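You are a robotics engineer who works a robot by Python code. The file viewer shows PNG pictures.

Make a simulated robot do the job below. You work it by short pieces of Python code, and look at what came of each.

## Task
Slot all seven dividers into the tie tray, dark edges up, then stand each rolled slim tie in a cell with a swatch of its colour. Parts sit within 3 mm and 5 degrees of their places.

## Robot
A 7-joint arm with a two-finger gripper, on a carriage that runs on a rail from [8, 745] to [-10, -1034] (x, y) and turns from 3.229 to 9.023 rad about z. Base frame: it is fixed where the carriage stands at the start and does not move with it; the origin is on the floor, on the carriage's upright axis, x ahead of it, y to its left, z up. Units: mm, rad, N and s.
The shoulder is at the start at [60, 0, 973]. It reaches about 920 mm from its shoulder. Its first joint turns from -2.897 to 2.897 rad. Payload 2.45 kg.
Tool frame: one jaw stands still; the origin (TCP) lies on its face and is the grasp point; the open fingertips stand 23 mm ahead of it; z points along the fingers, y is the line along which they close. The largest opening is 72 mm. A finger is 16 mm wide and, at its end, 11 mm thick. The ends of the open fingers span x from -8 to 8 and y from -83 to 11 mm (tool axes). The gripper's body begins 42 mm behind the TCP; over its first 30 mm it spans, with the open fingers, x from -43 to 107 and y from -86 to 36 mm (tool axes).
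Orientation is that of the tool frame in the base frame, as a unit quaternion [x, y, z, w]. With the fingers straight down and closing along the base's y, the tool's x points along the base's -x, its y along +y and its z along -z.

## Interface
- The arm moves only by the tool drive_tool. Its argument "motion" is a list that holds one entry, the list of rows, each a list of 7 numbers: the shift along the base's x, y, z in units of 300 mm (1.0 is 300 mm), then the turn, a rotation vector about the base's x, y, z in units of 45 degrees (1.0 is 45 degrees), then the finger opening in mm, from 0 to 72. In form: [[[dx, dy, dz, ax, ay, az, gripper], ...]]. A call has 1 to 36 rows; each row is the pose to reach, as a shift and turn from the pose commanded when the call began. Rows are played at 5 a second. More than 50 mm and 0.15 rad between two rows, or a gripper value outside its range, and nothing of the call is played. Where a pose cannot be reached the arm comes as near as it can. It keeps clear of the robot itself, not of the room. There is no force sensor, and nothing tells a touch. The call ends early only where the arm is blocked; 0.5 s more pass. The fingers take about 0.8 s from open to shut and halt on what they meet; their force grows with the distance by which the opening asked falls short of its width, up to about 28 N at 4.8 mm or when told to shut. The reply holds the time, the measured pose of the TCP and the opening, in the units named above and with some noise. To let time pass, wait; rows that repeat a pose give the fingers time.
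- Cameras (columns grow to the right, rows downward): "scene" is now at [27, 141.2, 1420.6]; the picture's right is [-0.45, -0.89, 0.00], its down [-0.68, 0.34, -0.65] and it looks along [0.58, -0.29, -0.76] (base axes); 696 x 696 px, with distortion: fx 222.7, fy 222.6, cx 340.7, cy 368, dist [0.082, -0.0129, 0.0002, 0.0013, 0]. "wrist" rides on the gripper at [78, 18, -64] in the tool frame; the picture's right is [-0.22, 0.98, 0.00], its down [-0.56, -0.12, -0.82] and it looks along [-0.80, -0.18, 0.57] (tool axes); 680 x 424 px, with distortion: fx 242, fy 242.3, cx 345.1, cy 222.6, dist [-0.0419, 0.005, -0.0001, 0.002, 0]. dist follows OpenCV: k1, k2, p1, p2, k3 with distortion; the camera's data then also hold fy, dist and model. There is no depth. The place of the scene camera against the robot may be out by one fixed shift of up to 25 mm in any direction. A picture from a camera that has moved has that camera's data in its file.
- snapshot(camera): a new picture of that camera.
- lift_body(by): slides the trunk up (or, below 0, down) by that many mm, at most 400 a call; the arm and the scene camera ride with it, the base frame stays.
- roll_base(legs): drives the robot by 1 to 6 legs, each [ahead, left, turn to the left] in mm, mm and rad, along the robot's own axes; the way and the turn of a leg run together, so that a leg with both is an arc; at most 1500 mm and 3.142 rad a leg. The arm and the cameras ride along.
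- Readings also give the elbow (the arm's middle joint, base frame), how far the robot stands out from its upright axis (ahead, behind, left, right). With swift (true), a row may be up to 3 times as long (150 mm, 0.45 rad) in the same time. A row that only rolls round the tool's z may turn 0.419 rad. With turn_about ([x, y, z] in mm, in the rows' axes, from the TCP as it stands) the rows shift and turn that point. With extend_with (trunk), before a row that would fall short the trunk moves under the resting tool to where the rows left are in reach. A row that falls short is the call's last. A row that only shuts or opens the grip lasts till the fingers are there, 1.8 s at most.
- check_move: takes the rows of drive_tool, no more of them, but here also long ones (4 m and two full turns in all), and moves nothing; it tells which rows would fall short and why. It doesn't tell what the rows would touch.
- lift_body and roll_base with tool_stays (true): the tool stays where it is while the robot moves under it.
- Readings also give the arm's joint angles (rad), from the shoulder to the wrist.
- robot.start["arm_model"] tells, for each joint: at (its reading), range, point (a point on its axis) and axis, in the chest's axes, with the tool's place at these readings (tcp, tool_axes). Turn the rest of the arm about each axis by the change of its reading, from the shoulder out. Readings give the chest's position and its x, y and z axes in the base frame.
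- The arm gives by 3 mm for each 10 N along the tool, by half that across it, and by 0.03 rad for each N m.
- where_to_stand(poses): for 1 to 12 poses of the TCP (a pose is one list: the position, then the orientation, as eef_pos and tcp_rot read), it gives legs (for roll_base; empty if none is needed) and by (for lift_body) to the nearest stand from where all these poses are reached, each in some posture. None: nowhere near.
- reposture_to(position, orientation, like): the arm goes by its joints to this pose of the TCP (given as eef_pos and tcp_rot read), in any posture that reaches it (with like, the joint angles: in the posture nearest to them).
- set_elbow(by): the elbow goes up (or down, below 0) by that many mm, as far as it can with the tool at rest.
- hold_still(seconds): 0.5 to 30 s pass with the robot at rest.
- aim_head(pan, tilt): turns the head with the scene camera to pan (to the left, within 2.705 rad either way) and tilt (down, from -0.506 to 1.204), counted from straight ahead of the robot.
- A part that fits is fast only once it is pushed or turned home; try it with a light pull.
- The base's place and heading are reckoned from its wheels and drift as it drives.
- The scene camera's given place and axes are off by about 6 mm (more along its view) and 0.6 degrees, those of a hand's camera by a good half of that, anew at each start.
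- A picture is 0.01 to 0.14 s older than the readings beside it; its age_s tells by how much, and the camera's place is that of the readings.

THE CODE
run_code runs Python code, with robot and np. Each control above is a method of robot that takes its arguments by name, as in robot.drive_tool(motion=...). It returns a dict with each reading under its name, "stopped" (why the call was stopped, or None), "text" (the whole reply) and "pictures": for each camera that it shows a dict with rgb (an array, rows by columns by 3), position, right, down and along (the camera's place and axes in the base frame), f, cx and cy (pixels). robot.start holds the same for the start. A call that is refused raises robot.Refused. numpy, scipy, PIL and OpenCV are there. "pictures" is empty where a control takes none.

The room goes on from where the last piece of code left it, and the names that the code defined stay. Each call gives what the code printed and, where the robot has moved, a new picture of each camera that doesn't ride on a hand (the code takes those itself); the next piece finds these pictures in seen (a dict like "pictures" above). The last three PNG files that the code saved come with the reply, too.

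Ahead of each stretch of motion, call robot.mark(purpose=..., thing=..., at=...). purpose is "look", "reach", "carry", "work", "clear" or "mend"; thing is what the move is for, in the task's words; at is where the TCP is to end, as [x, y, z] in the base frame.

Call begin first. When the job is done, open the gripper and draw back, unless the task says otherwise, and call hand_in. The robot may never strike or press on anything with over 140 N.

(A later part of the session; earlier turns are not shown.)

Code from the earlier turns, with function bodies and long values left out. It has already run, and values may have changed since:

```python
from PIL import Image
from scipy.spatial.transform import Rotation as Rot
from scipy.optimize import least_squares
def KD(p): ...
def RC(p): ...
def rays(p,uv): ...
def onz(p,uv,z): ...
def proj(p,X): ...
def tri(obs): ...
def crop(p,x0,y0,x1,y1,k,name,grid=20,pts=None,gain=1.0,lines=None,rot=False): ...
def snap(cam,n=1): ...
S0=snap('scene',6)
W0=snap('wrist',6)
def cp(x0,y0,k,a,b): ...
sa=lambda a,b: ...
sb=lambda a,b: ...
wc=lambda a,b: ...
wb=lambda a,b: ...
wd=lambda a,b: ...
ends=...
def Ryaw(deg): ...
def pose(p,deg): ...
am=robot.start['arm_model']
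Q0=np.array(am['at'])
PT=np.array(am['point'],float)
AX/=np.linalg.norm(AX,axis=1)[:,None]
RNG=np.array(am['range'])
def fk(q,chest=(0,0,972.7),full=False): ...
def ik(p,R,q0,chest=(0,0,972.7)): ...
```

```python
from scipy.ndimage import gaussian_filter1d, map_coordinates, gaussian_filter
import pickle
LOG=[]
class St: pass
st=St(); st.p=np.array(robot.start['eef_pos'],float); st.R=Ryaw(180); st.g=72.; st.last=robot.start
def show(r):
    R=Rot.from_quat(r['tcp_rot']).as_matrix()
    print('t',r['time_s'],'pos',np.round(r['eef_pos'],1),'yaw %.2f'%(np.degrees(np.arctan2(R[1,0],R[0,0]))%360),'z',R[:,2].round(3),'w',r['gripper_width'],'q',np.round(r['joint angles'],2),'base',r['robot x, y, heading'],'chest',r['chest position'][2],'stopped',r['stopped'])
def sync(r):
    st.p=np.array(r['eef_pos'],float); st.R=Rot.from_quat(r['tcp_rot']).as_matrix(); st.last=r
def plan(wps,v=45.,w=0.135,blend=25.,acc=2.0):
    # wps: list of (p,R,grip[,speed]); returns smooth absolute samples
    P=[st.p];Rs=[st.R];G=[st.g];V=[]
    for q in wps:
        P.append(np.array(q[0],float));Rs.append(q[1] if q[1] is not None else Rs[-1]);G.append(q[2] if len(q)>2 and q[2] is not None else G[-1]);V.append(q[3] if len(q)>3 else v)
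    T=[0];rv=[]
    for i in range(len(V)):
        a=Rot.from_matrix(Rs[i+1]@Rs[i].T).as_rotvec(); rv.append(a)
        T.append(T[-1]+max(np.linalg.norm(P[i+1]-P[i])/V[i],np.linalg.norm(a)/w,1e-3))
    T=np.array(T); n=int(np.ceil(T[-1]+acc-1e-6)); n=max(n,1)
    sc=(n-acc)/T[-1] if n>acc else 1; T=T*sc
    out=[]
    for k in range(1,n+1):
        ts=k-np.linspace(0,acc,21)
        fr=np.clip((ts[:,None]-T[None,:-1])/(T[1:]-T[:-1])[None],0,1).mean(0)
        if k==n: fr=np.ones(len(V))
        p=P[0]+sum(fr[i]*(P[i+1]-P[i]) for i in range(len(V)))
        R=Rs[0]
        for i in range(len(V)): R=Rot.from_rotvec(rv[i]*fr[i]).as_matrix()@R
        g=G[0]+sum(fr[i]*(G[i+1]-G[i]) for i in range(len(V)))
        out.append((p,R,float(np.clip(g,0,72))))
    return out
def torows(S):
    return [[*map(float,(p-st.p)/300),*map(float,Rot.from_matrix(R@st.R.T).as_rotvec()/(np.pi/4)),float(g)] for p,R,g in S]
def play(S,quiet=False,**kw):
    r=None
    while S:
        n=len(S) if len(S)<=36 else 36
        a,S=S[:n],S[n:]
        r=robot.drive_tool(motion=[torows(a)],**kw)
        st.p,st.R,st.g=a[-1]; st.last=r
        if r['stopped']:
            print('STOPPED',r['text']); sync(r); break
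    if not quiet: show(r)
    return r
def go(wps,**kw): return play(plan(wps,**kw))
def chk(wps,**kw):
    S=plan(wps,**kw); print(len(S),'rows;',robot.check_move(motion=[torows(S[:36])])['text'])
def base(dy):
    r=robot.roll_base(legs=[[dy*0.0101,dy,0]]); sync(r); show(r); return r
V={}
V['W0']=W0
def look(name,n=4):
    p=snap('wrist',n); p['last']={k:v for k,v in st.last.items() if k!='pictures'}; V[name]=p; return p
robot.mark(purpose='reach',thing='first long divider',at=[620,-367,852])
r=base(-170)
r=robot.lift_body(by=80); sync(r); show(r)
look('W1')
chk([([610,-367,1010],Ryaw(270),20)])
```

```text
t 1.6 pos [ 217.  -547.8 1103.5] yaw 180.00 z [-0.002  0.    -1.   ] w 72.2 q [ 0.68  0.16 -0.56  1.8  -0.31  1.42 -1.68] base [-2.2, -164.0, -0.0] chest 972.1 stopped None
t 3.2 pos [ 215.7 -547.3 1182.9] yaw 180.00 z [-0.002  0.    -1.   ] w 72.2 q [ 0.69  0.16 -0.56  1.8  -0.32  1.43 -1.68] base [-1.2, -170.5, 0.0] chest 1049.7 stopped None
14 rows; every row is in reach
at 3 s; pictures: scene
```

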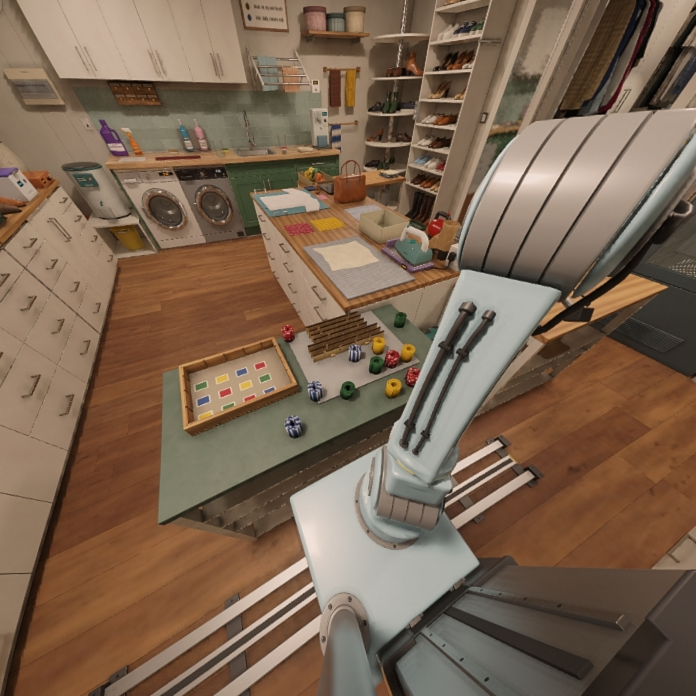

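```python
S1=snap('scene',4)
r=go([([600,-520,1020],Ryaw(270),16)])
p=look('W2'); Image.fromarray(p['rgb']).resize((1360,848),Image.BICUBIC).save('a.png')
```

```text
t 6.5 pos [ 597.9 -520.  1021.9] yaw 270.00 z [ 0.007  0.004 -1.   ] w 16.7 q [ 0.55  0.85 -0.06  1.11 -0.34  1.39 -2.58] base [-1.2, -170.5, 0.0] chest 1052.4 stopped None
at 6 s; pictures: scene, a.png
```

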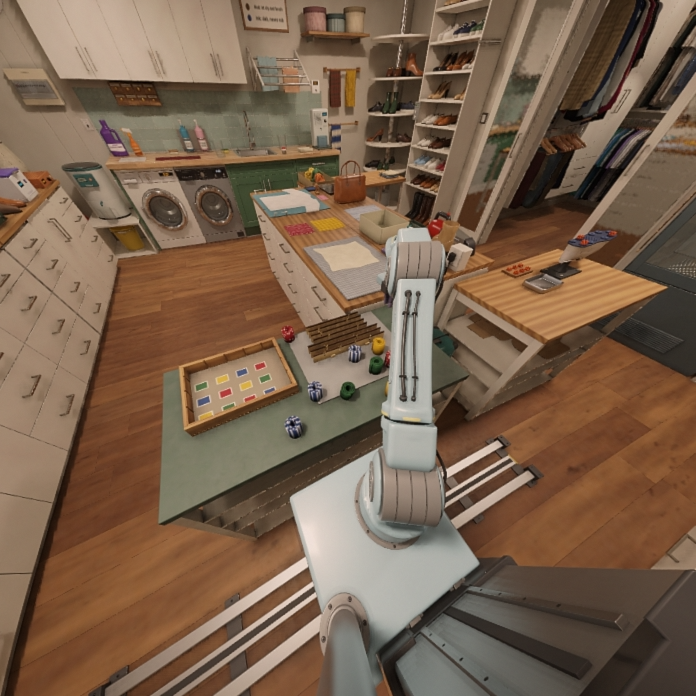

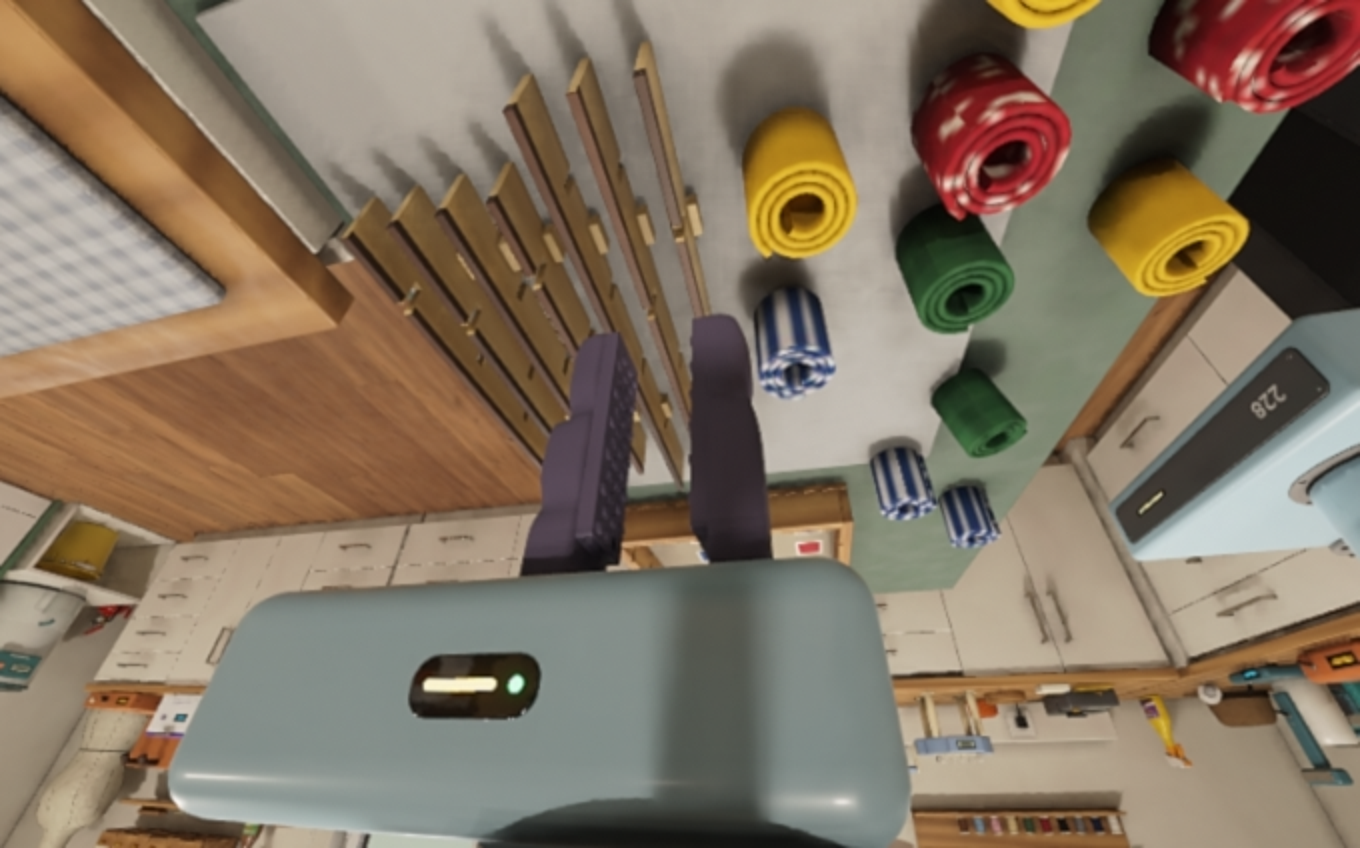

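```python
W2=V['W2'];W1=V['W1']
crop(W2,160,10,370,170,7,'a.png',10,gain=1.3)
crop(W2,190,120,370,260,8,'b.png',10,gain=1.3)
crop(W1,340,160,560,290,7,'c.png',10,gain=1.3)
for i in range(4):
    q=robot.snapshot(camera='wrist')['pictures']['wrist']; print(q['position'],q['along'],q['right'])
```

```text
[ 579.8 -599.6 1083.4] [ 0.1786  0.802  -0.5701] [-0.9763  0.2166 -0.0012]
[ 579.8 -599.6 1083.4] [ 0.1786  0.802  -0.5701] [-0.9763  0.2166 -0.0012]
[ 579.8 -599.6 1083.4] [ 0.1786  0.802  -0.5701] [-0.9763  0.2166 -0.0012]
[ 579.8 -599.6 1083.4] [ 0.1786  0.802  -0.5701] [-0.9763  0.2166 -0.0012]
at 6 s; pictures: a.png, b.png, c.png
```

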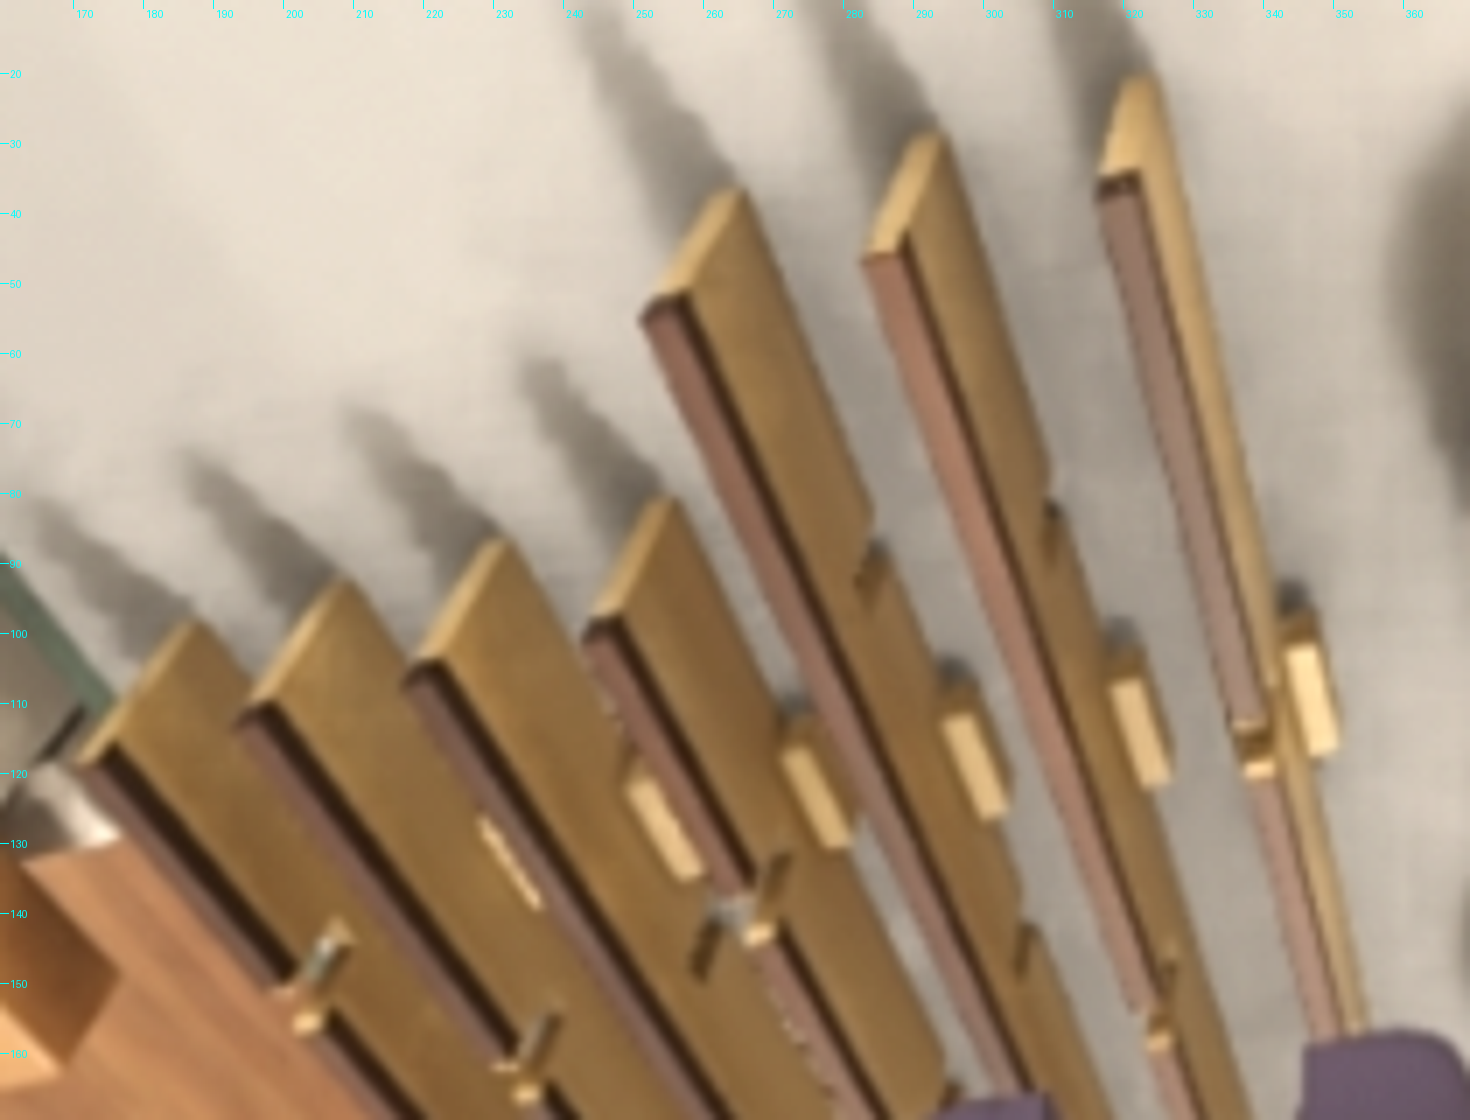

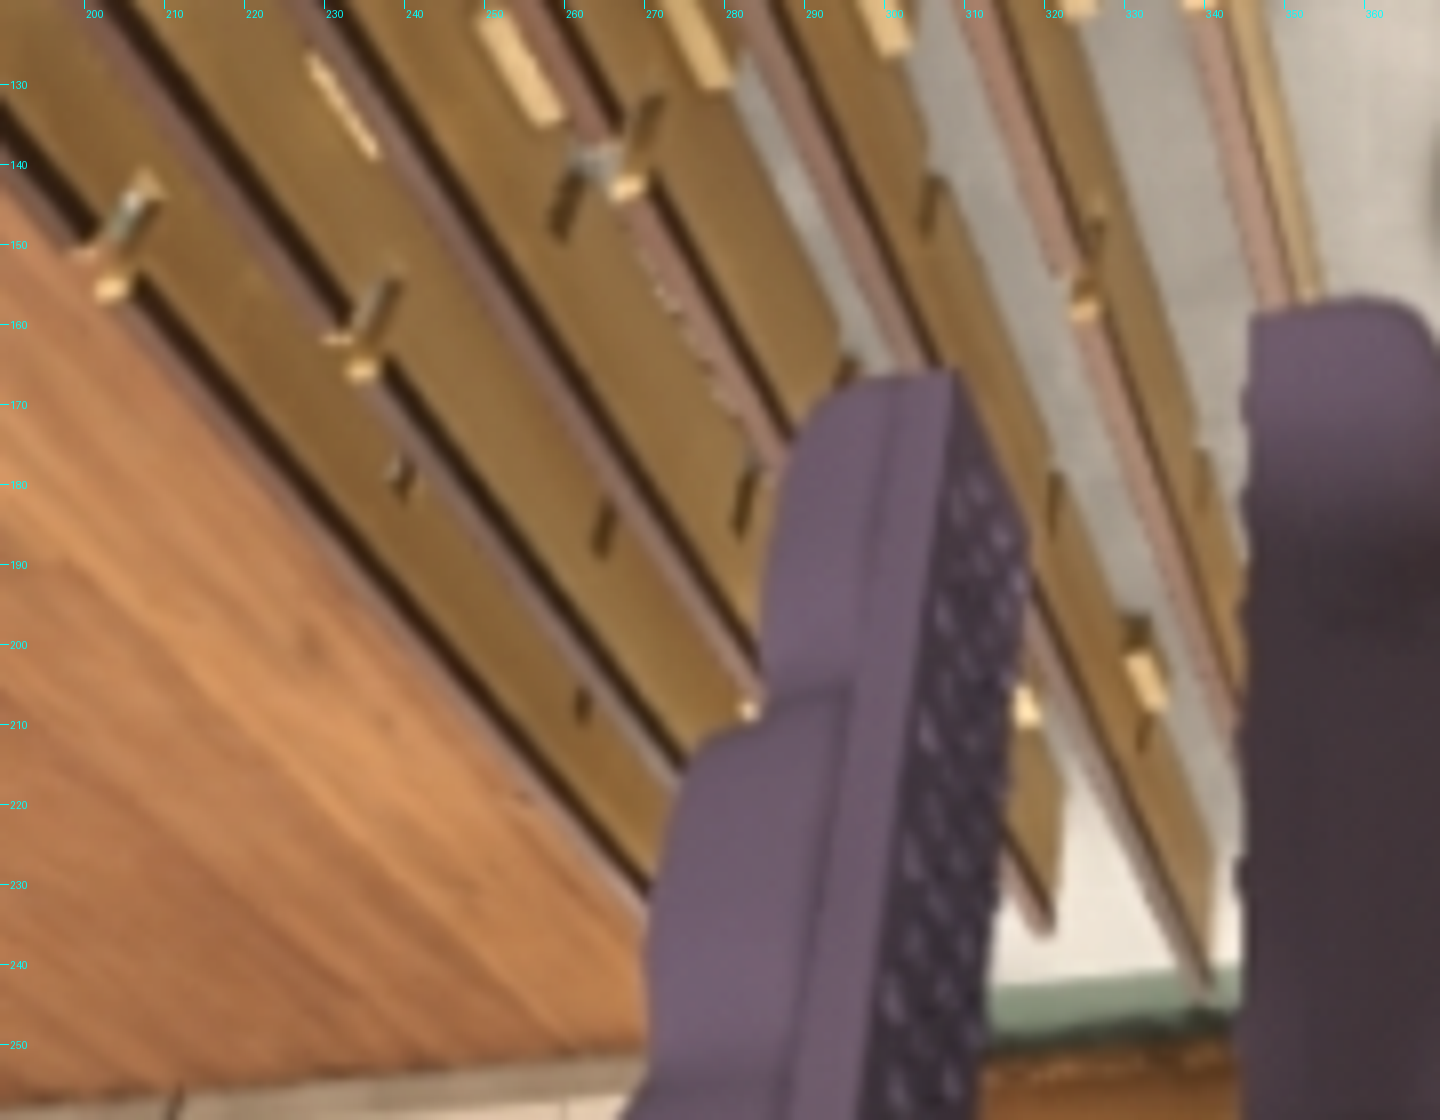

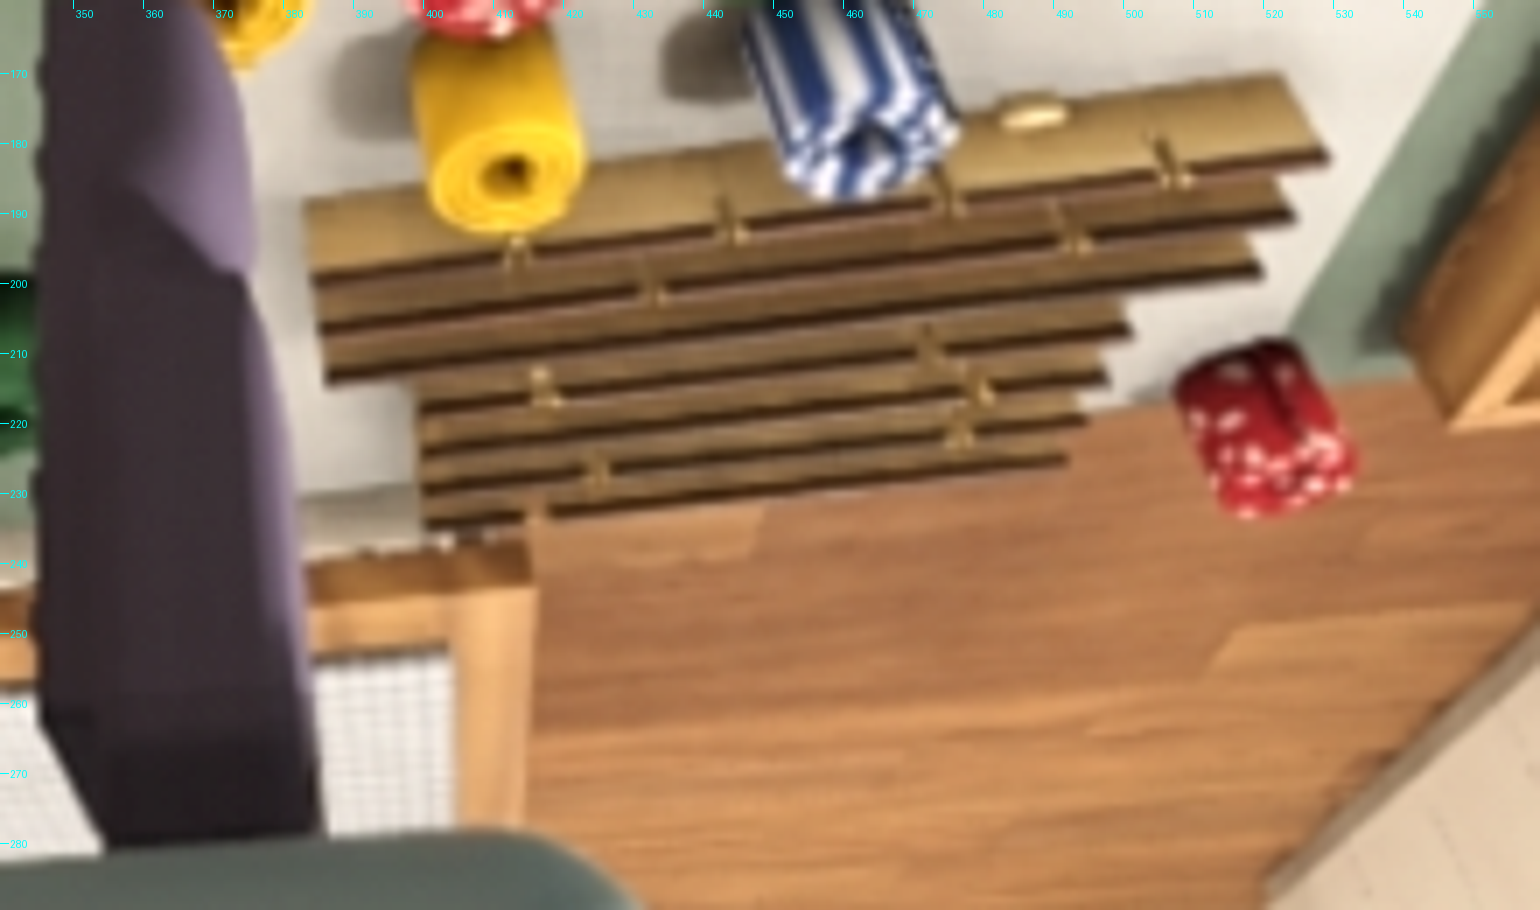

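```python
a2=lambda a,b:cp(160,10,7,a,b); b2=lambda a,b:cp(190,120,8,a,b); c1=lambda a,b:cp(340,160,7,a,b)
T={'L1R':[(W2,a2(1118,196)),(W1,c1(313,287)),(W0,wb(86,401))],
'L2R':[(W2,a2(882,259)),(W1,c1(319,338)),(W0,wb(118,456))],
'L3R':[(W2,a2(659,316)),(W1,c1(325,387)),(W0,wb(146,505))],
'S1R':[(W2,a2(599,639)),(W1,c1(418,415)),(W0,wb(283,543))],
'S2R':[(W2,a2(419,684)),(W1,c1(420,456))],
'S3R':[(W2,a2(249,726)),(W1,c1(422,495))],
'S4R':[(W2,a2(86,768)),(W1,c1(424,533))],
'L1Rb':[(W2,a2(1155,72)),(W1,c1(303,202)),(W0,wb(93,275))],
'L3L':[(W2,b2(1206,992)),(W1,c1(1264,277)),(W0,wb(1353,385))],
'S1L':[(W2,b2(1043,937)),(W1,c1(1133,338)),(W0,wb(1201,450))],
'counter':[(W2,(334/2,327/2)),(W1,c1(533,586))],
'yel':[(W2,(802/2,212/2)),(W1,c1(508,177)),(W0,wd(532,855))],
'blue':[(W2,(795/2,372/2)),(W1,c1(872,146)),(W0,wd(850,830))],
}
for k,v in T.items():
    X,e=tri(v); print(k,X.round(1),e)
for nm,a in [('L1n',a2(1250,743)),('L2n',b2(1080,293)),('L3b',a2(868,575)),('L3b',a2(1022,960)),('L3b',b2(1053,520)),('L3b',b2(1142,745))]:
    print(nm,onz(W2,[a],845).round(1),onz(W2,[a],825).round(1))
for a in [(517,262),(738,237),(955,210),(1177,183),(1331,163),(313,287),(652,298),(1078,247),(1298,221)]: print(onz(W1,[c1(*a)],845).round(1))
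```

```text
L1R [ 616.3 -534.9  850.6] [0.8, 0.9, 0.6]
L2R [ 645.7 -535.1  850.9] [0.7, 1.1, 0.7]
L3R [ 674.9 -535.5  851.3] [0.5, 1.6, 1.3]
S1R [ 703.2 -500.8  851.8] [0.5, 0.8, 0.4]
S2R [ 731.  -501.6  853.3] [0.5, 0.5]
S3R [ 759.2 -502.1  854.2] [0.3, 0.3]
S4R [ 787.1 -502.7  855.9] [0.1, 0.1]
L1Rb [ 614.2 -535.   810.2] [0.3, 1.0, 0.8]
L3L [ 679.7 -199.1  851.2] [3.9, 3.0, 0.9]
S1L [ 709.6 -234.8  850.7] [1.9, 2.4, 0.5]
counter [ 835.  -456.3  861. ] [0.4, 0.4]
yel [ 555.2 -470.1  866.7] [0.5, 0.8, 1.3]
blue [ 564.2 -358.1  866.2] [1.8, 2.0, 0.3]
L1n [[ 618.8 -460.   845. ]] [[ 622.1 -448.3  825. ]]
L2n [[ 648.2 -410.9  845. ]] [[ 653.9 -395.1  825. ]]
L3b [[ 664.9 -496.8  845. ]] [[ 672.1 -488.2  825. ]]
L3b [[ 666.3 -429.7  845. ]] [[ 673.6 -415.5  825. ]]
L3b [[ 667.1 -363.5  845. ]] [[ 674.5 -343.7  825. ]]
L3b [[ 668.8 -296.6  845. ]] [[ 676.3 -271.2  825. ]]
[[ 625.5 -462.6  845. ]]
[[ 628.5 -385.7  845. ]]
[[ 630.  -312.3  845. ]]
[[ 631.7 -239.   845. ]]
[[ 632.2 -189.3  845. ]]
[[ 623.6 -535.7  845. ]]
[[ 656.9 -413.3  845. ]]
[[ 660.2 -264.   845. ]]
[[ 662.  -189.5  845. ]]
at 6 s; pictures: none, as the robot has not moved
```

```python
r=go([([613,-366,900],Ryaw(269.3),14)])
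p=look('W3'); Image.fromarray(p['rgb']).resize((1360,848),Image.BICUBIC).save('a.png')
print(p['position'])
crop(p,270,0,410,220,6,'b.png',10,gain=1.2)
```

```text
t 8.4 pos [ 613.7 -366.4  901.9] yaw 269.43 z [-0.    -0.003 -1.   ] w 14.4 q [ 0.31  0.87 -0.06  1.49 -0.18  0.91 -2.19] base [-1.2, -170.5, 0.0] chest 1052.3 stopped None
[ 595.2 -445.6  965.3]
at 8 s; pictures: scene, a.png, b.png
```

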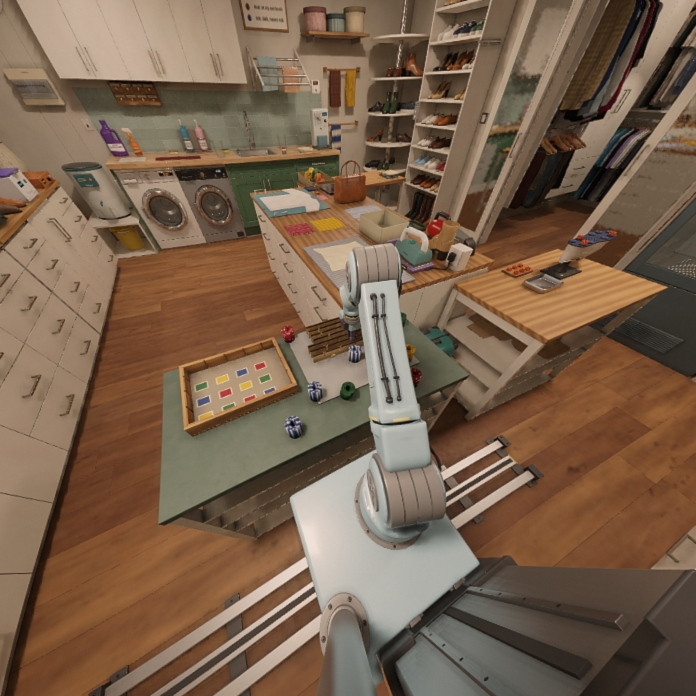

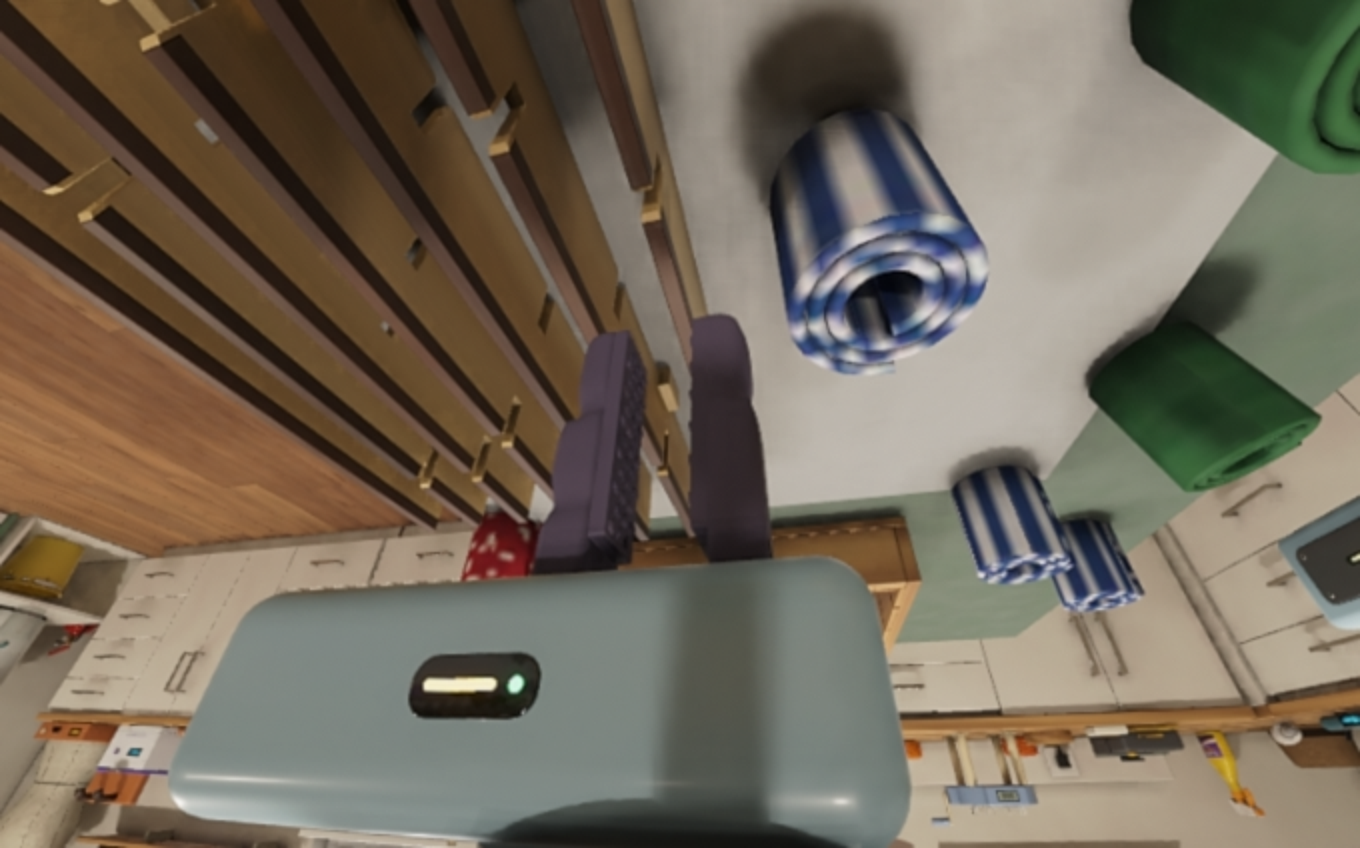

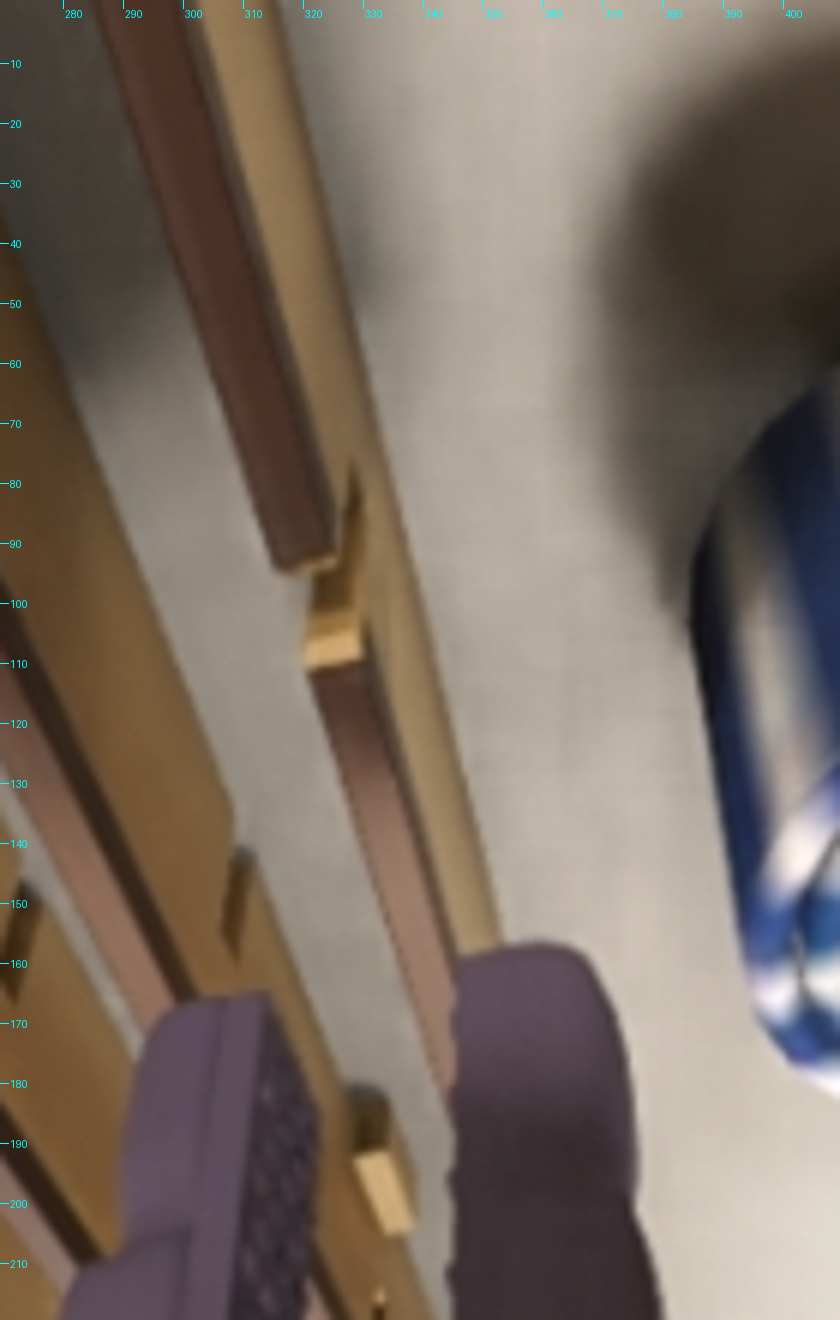

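```python
W3=V['W3']
print(r['pictures'].keys()); print(robot.snapshot(camera='wrist')['text'], robot.snapshot(camera='wrist')['taken'])
# camera in tool frame (nominal), from the start data
R0=Rot.from_quat(robot.start['tcp_rot']).as_matrix()
RCT=R0.T@RC(W0); print(RCT.T.round(4))
def toolcam(p,t=(78,18,-64),R=None):
    R=RCT if R is None else R
    q=dict(p); q['position']=np.array(t,float); q['right'],q['down'],q['along']=R.T; return q
TC=toolcam(W3)
print(proj(TC,[[8,0,23],[8,11,23],[8,-14.4,23],[-8,-14.4,23],[8,0,0],[8,0,-20]]).round(1))
def gray(p,wt=(.33,.34,.33)): return p['rgb'].astype(float)@np.array(wt)
def edge(p,a,b,n=20,half=3,sign=0,wt=(.33,.34,.33),G=None):
    # subpixel edge points between pixel a and b ; sign = sign of gradient along normal (dir rotated so that n=(dy,-dx))
    G=gray(p,wt) if G is None else G
    a=np.array(a,float);b=np.array(b,float);d=(b-a)/np.linalg.norm(b-a);nn=np.array([d[1],-d[0]])
    return edgepts(G,a+np.linspace(0,1,n)[:,None]*(b-a),np.tile(nn,(n,1)),half,sign)
def edgepts(G,C,N,half=3,sign=0,along=1.0):
    s=np.arange(-half-1,half+1.01,.1);out=[];amp=[]
    for c,nn in zip(C,N):
        d=np.array([-nn[1],nn[0]])
        pr=np.mean([map_coordinates(G,[c[1]+s*nn[1]+t*d[1],c[0]+s*nn[0]+t*d[0]],order=1,mode='nearest') for t in np.linspace(-along,along,5)],0)
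        g=gaussian_filter1d(pr,6,order=1,mode='nearest')*10
        g=np.abs(g) if sign==0 else g*sign
        i=10+np.argmax(g[10:-10]); den=g[i-1]-2*g[i]+g[i+1]
        off=0 if abs(den)<1e-9 else np.clip(.5*(g[i-1]-g[i+1])/den,-1,1)
        out.append(c+(s[i]+.1*off)*nn); amp.append(g[i] if 10<i<len(s)-11 else 0)
    return np.array(out),np.array(amp)
c3=lambda a,b:cp(270,0,6,a,b)
for nm,a,b,z in [('far',c3(195,330),c3(268,555),850),('far2',c3(318,700),c3(440,1070),850),('darklow',c3(205,20),c3(330,480),846),('darklow2',c3(378,690),c3(450,930),846),('bottom',c3(350,280),c3(495,920),810)]:
    e,amp=edge(W3,a,b,6,2.5); print(nm,onz(W3,e,z)[:,:2].round(1).tolist(),amp.round(0))
print(onz(W3,[c3(275,572),c3(320,556),c3(308,670),c3(360,658)],850).round(1))
print(tri([(W3,c3(308,670)),(W2,a2(1245,778))]))
print(tri([(W3,(490/2-.25,156/2-.25)),(W2,b2(1073,322))]))
```

```text
dict_keys([])
taken 
[[-2.162e-01  9.763e-01  2.000e-04]
 [-5.584e-01 -1.235e-01 -8.203e-01]
 [-8.009e-01 -1.775e-01  5.719e-01]]
[[339.8 156. ]
 [363.9 151.7]
 [309.5 161.4]
 [319.8 185. ]
 [339.  194.3]
 [338.1 237.6]]
far [[622.2, -409.6], [622.3, -406.6], [622.3, -403.5], [622.3, -400.2], [622.4, -396.8], [622.4, -393.2]] [14. 21. 26. 26. 31. 34.]
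far2 [[622.5, -380.4], [622.7, -373.0], [623.0, -364.9], [623.1, -356.0], [623.3, -346.2], [620.6, -335.8]] [33. 26. 16. 16. 10.  0.]
darklow [[616.5, -424.9], [616.5, -420.0], [616.6, -414.7], [616.7, -408.9], [616.7, -402.7], [616.8, -395.9]] [18. 17. 18. 19. 16. 16.]
darklow2 [[617.0, -377.9], [617.1, -373.1], [617.2, -368.0], [617.3, -362.6], [617.4, -356.8], [617.4, -350.7]] [19. 21. 20. 19. 20. 20.]
bottom [[616.5, -397.6], [616.8, -386.3], [617.0, -373.5], [617.2, -358.9], [617.4, -342.0], [617.6, -322.3]] [ 8. 20. 25. 19. 23. 20.]
[[ 622.3 -391.8  850. ]
 [ 618.5 -392.2  850. ]
 [ 622.3 -383.2  850. ]
 [ 617.7 -383.2  850. ]]
(array([ 724.76539215, -126.95173187,  340.03477475]), [22.9, 22.9])
(array([ 651.31168231, -406.54535429,  847.0438988 ]), [1.1, 1.1])
at 8 s; pictures: none, as the robot has not moved
```

```python
r=go([(st.p+[3.3,0,-8],Ryaw(269.1),11,20),(st.p+[3.3,0,-51],None,11,20)])
p=look('W4'); Image.fromarray(p['rgb']).resize((1360,848),Image.BICUBIC).save('a.png')
print(p['position'])
crop(p,230,0,410,290,5,'b.png',10,gain=1.4)
```

```text
t 9.9 pos [ 616.4 -368.3  850.1] yaw 269.43 z [ 0.003 -0.003 -1.   ] w 11.4 q [ 0.32  0.96 -0.04  1.48 -0.16  0.82 -2.15] base [-1.2, -170.5, 0.0] chest 1052.3 stopped None
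[ 598.9 -446.5  913.6]
at 10 s; pictures: scene, a.png, b.png
```

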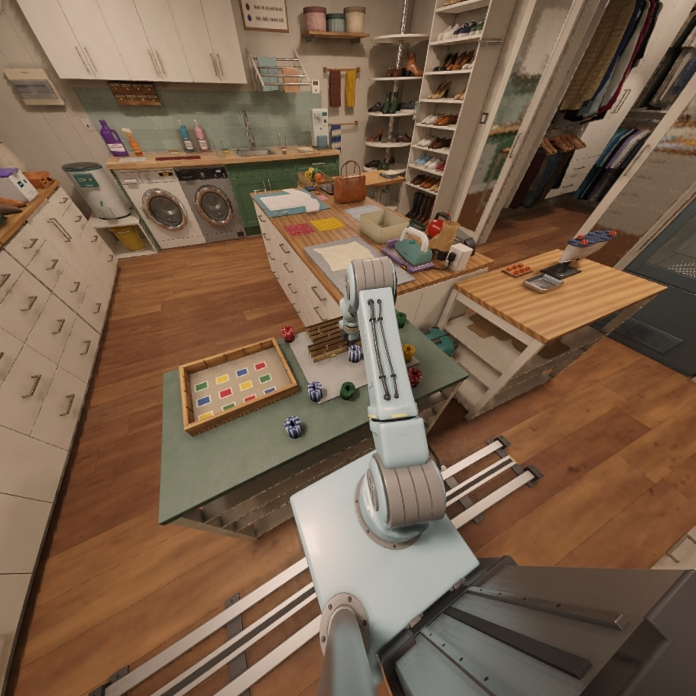

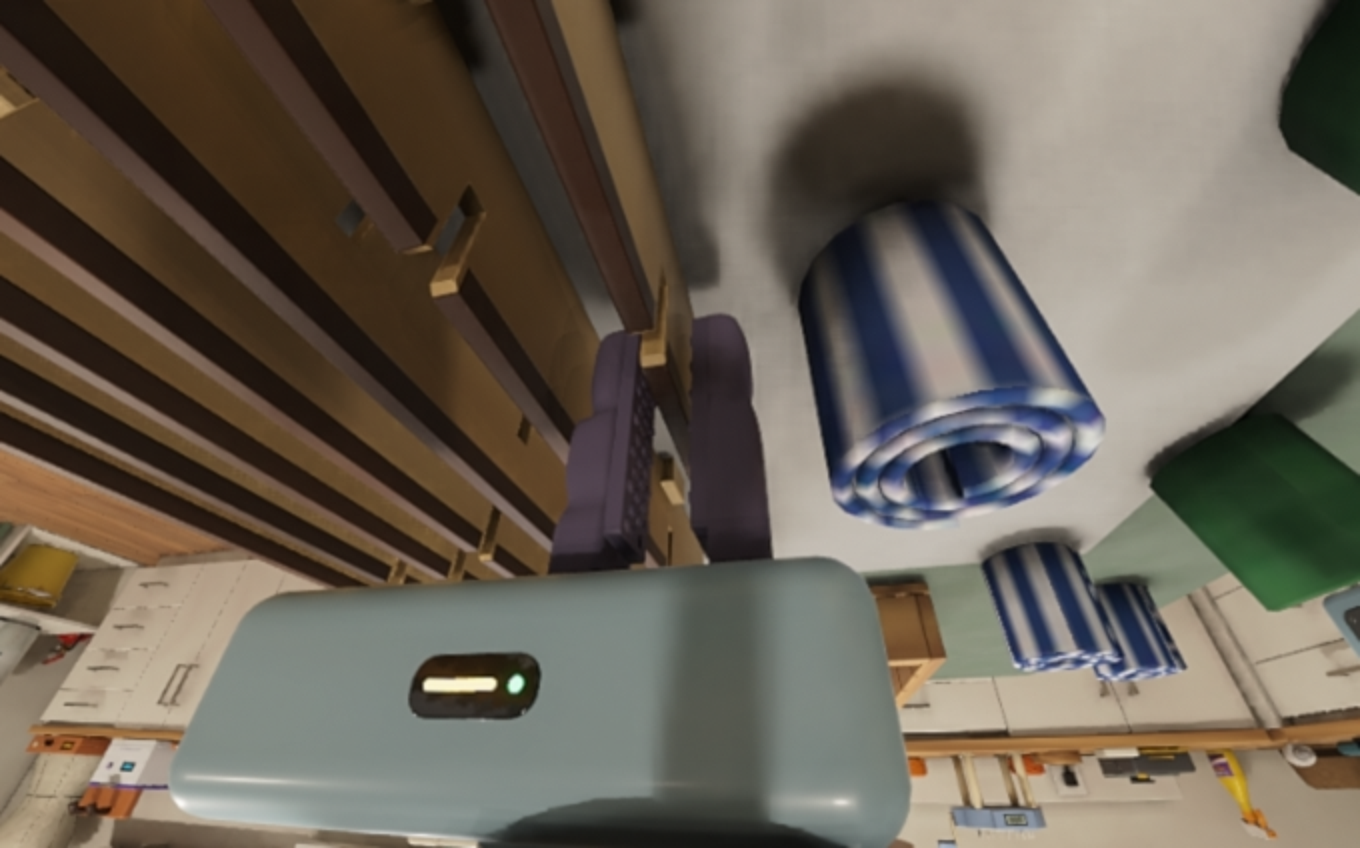

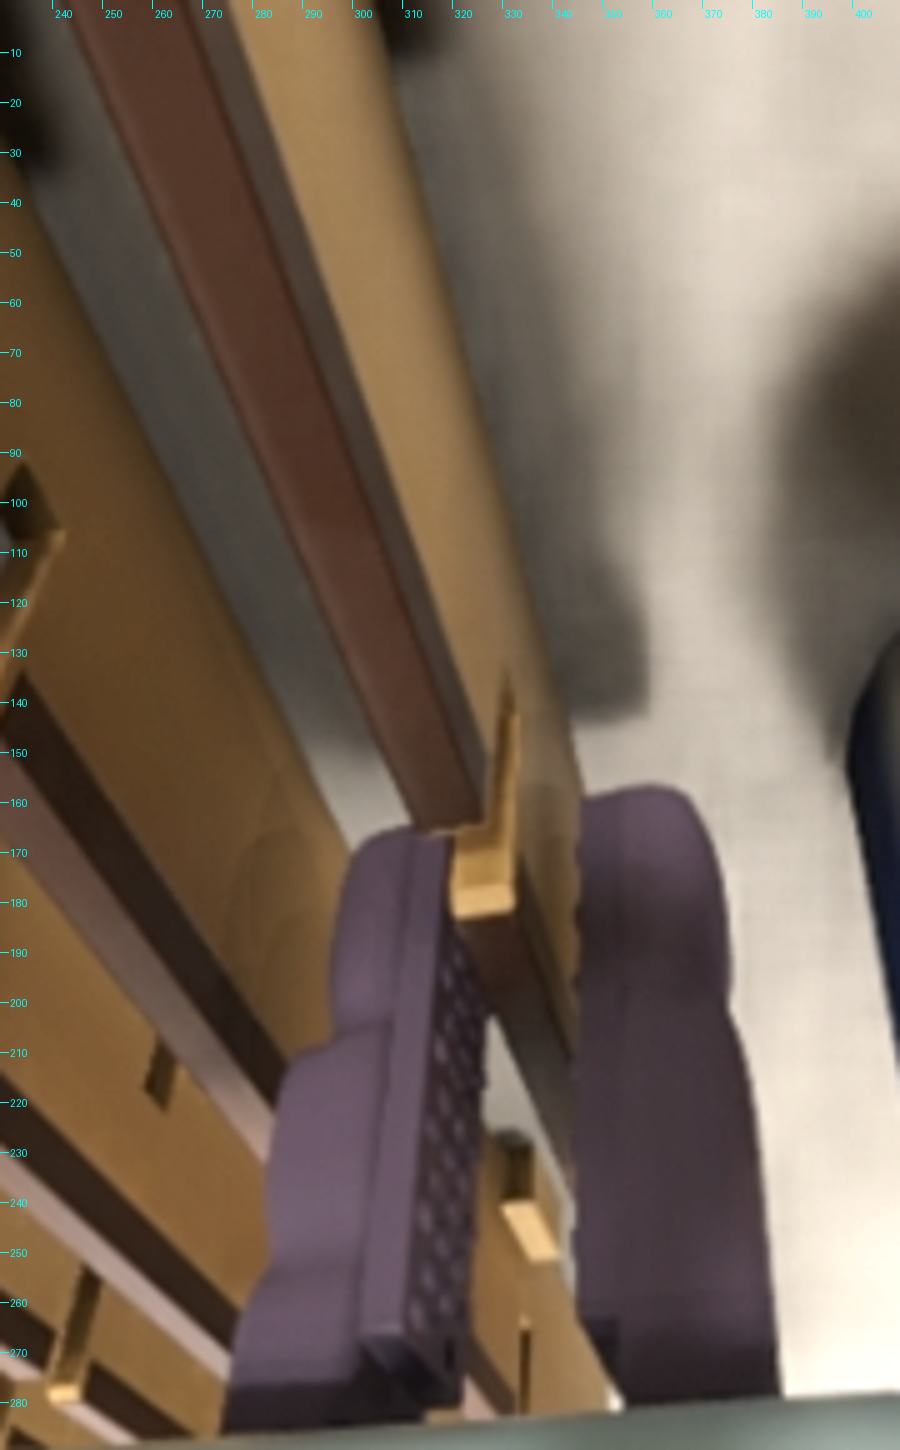

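```python
W4=V['W4']
c4=lambda a,b:cp(230,0,5,a,b)
def divedges(p,pr=True):
    T=toolcam(p); out={}
    for nm,a,b,z in [('far',c4(85,40),c4(400,790),0),('near',c4(200,40),c4(470,790),0),('darklow',c4(243,40),c4(470,690),5),('bottom',c4(385,60),c4(570,740),40)]:
        e,amp=edge(p,a,b,30,2.5 if nm in('near',) else 5,sign={'far':-1,'near':0,'darklow':1,'bottom':0}[nm]); X=onz(T,e[amp>1],z)
        co=np.polyfit(X[:,0],X[:,1],1); out[nm]=e[amp>1]
        print(nm,len(X),co.round(4),'res',np.std(X[:,1]-np.polyval(co,X[:,0])).round(3),'x',X[:,0].min().round(),X[:,0].max().round())
    return out
divedges(W4);
r=play([(st.p+[1.3,0,0],st.R,8.),(st.p+[1.3,0,0],st.R,0.),(st.p+[1.3,0,0],st.R,0.)])
p=look('W5'); divedges(p)
crop(p,230,0,410,290,5,'b.png',10,gain=1.4)
```

```text
far 30 [ 3.6000e-03 -5.7413e+00] res 0.044 x 28.0 69.0
near 29 [ 0.012  -1.0338] res 0.211 x 29.0 68.0
darklow 30 [ 0.0013 -0.1398] res 0.016 x 31.0 66.0
bottom 30 [ 0.0016 -1.0482] res 0.421 x -1.0 57.0
t 11.0 pos [ 618.7 -367.7  849.3] yaw 269.43 z [ 0.001 -0.001 -1.   ] w 4.8 q [ 0.32  0.96 -0.04  1.48 -0.16  0.82 -2.15] base [-1.2, -170.5, 0.0] chest 1052.3 stopped None
Traceback (most recent call last):
  File "code14", line 13, in <module>
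    p=look('W5'); divedges(p)
                  ~~~~~~~~^^^
  File "code14", line 7, in divedges
    e,amp=edge(p,a,b,30,2.5 if nm in('near',) else 5,sign={'far':-1,'near':0,'darklow':1,'bottom':0}[nm]); X=onz(T,e[amp>1],z)
                                                                                                             ~~~^^^^^^^^^^^^^^
  File "code2", line 15, in onz
    d=rays(p,uv); o=np.array(p['position'],float)
  File "code2", line 11, in rays
    n=cv2.undistortPointsIter(uv,K,D,None,None,(3,100,1e-10)).reshape(-1,2)
      ~~~~~~~~~~~~~~~~~~~~~~~^^^^^^^^^^^^^^^^^^^^^^^^^^^^^^^^
cv2.error: OpenCV(4.12.0) /io/opencv/modules/calib3d/src/undistort.dispatch.cpp:347: error: (-215:Assertion failed) CV_IS_MAT(_src) && CV_IS_MAT(_dst) && (_src->rows == 1 || _src->cols == 1) && (_dst->rows == 1 || _dst->cols == 1) && _src->cols + _src->rows - 1 == _dst->rows + _dst->cols - 1 && (CV_MAT_TYPE(_src->type) == CV_32FC2 || CV_MAT_TYPE(_src->type) == CV_64FC2) && (CV_MAT_TYPE(_dst->type) == CV_32FC2 || CV_MAT_TYPE(_dst->type) == CV_64FC2) in function 'cvUndistortPointsInternal'
at 11 s; pictures: scene
```

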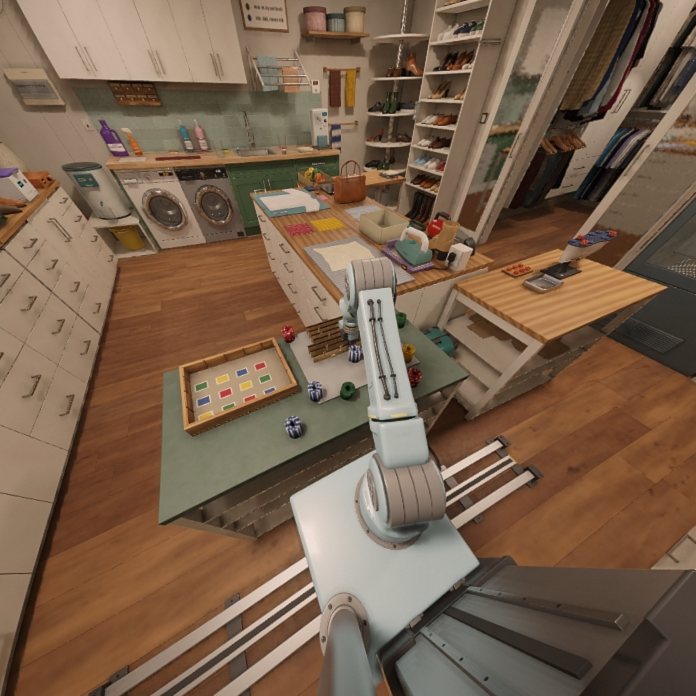

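```python
W5=V['W5']
crop(W5,230,0,410,290,5,'b.png',10,gain=1.4)
Image.fromarray(W5['rgb']).resize((1360,848),Image.BICUBIC).save('a.png'); print(W5['position'])
```

```text
[ 600.3 -446.   913.9]
at 11 s; pictures: b.png, a.png
```

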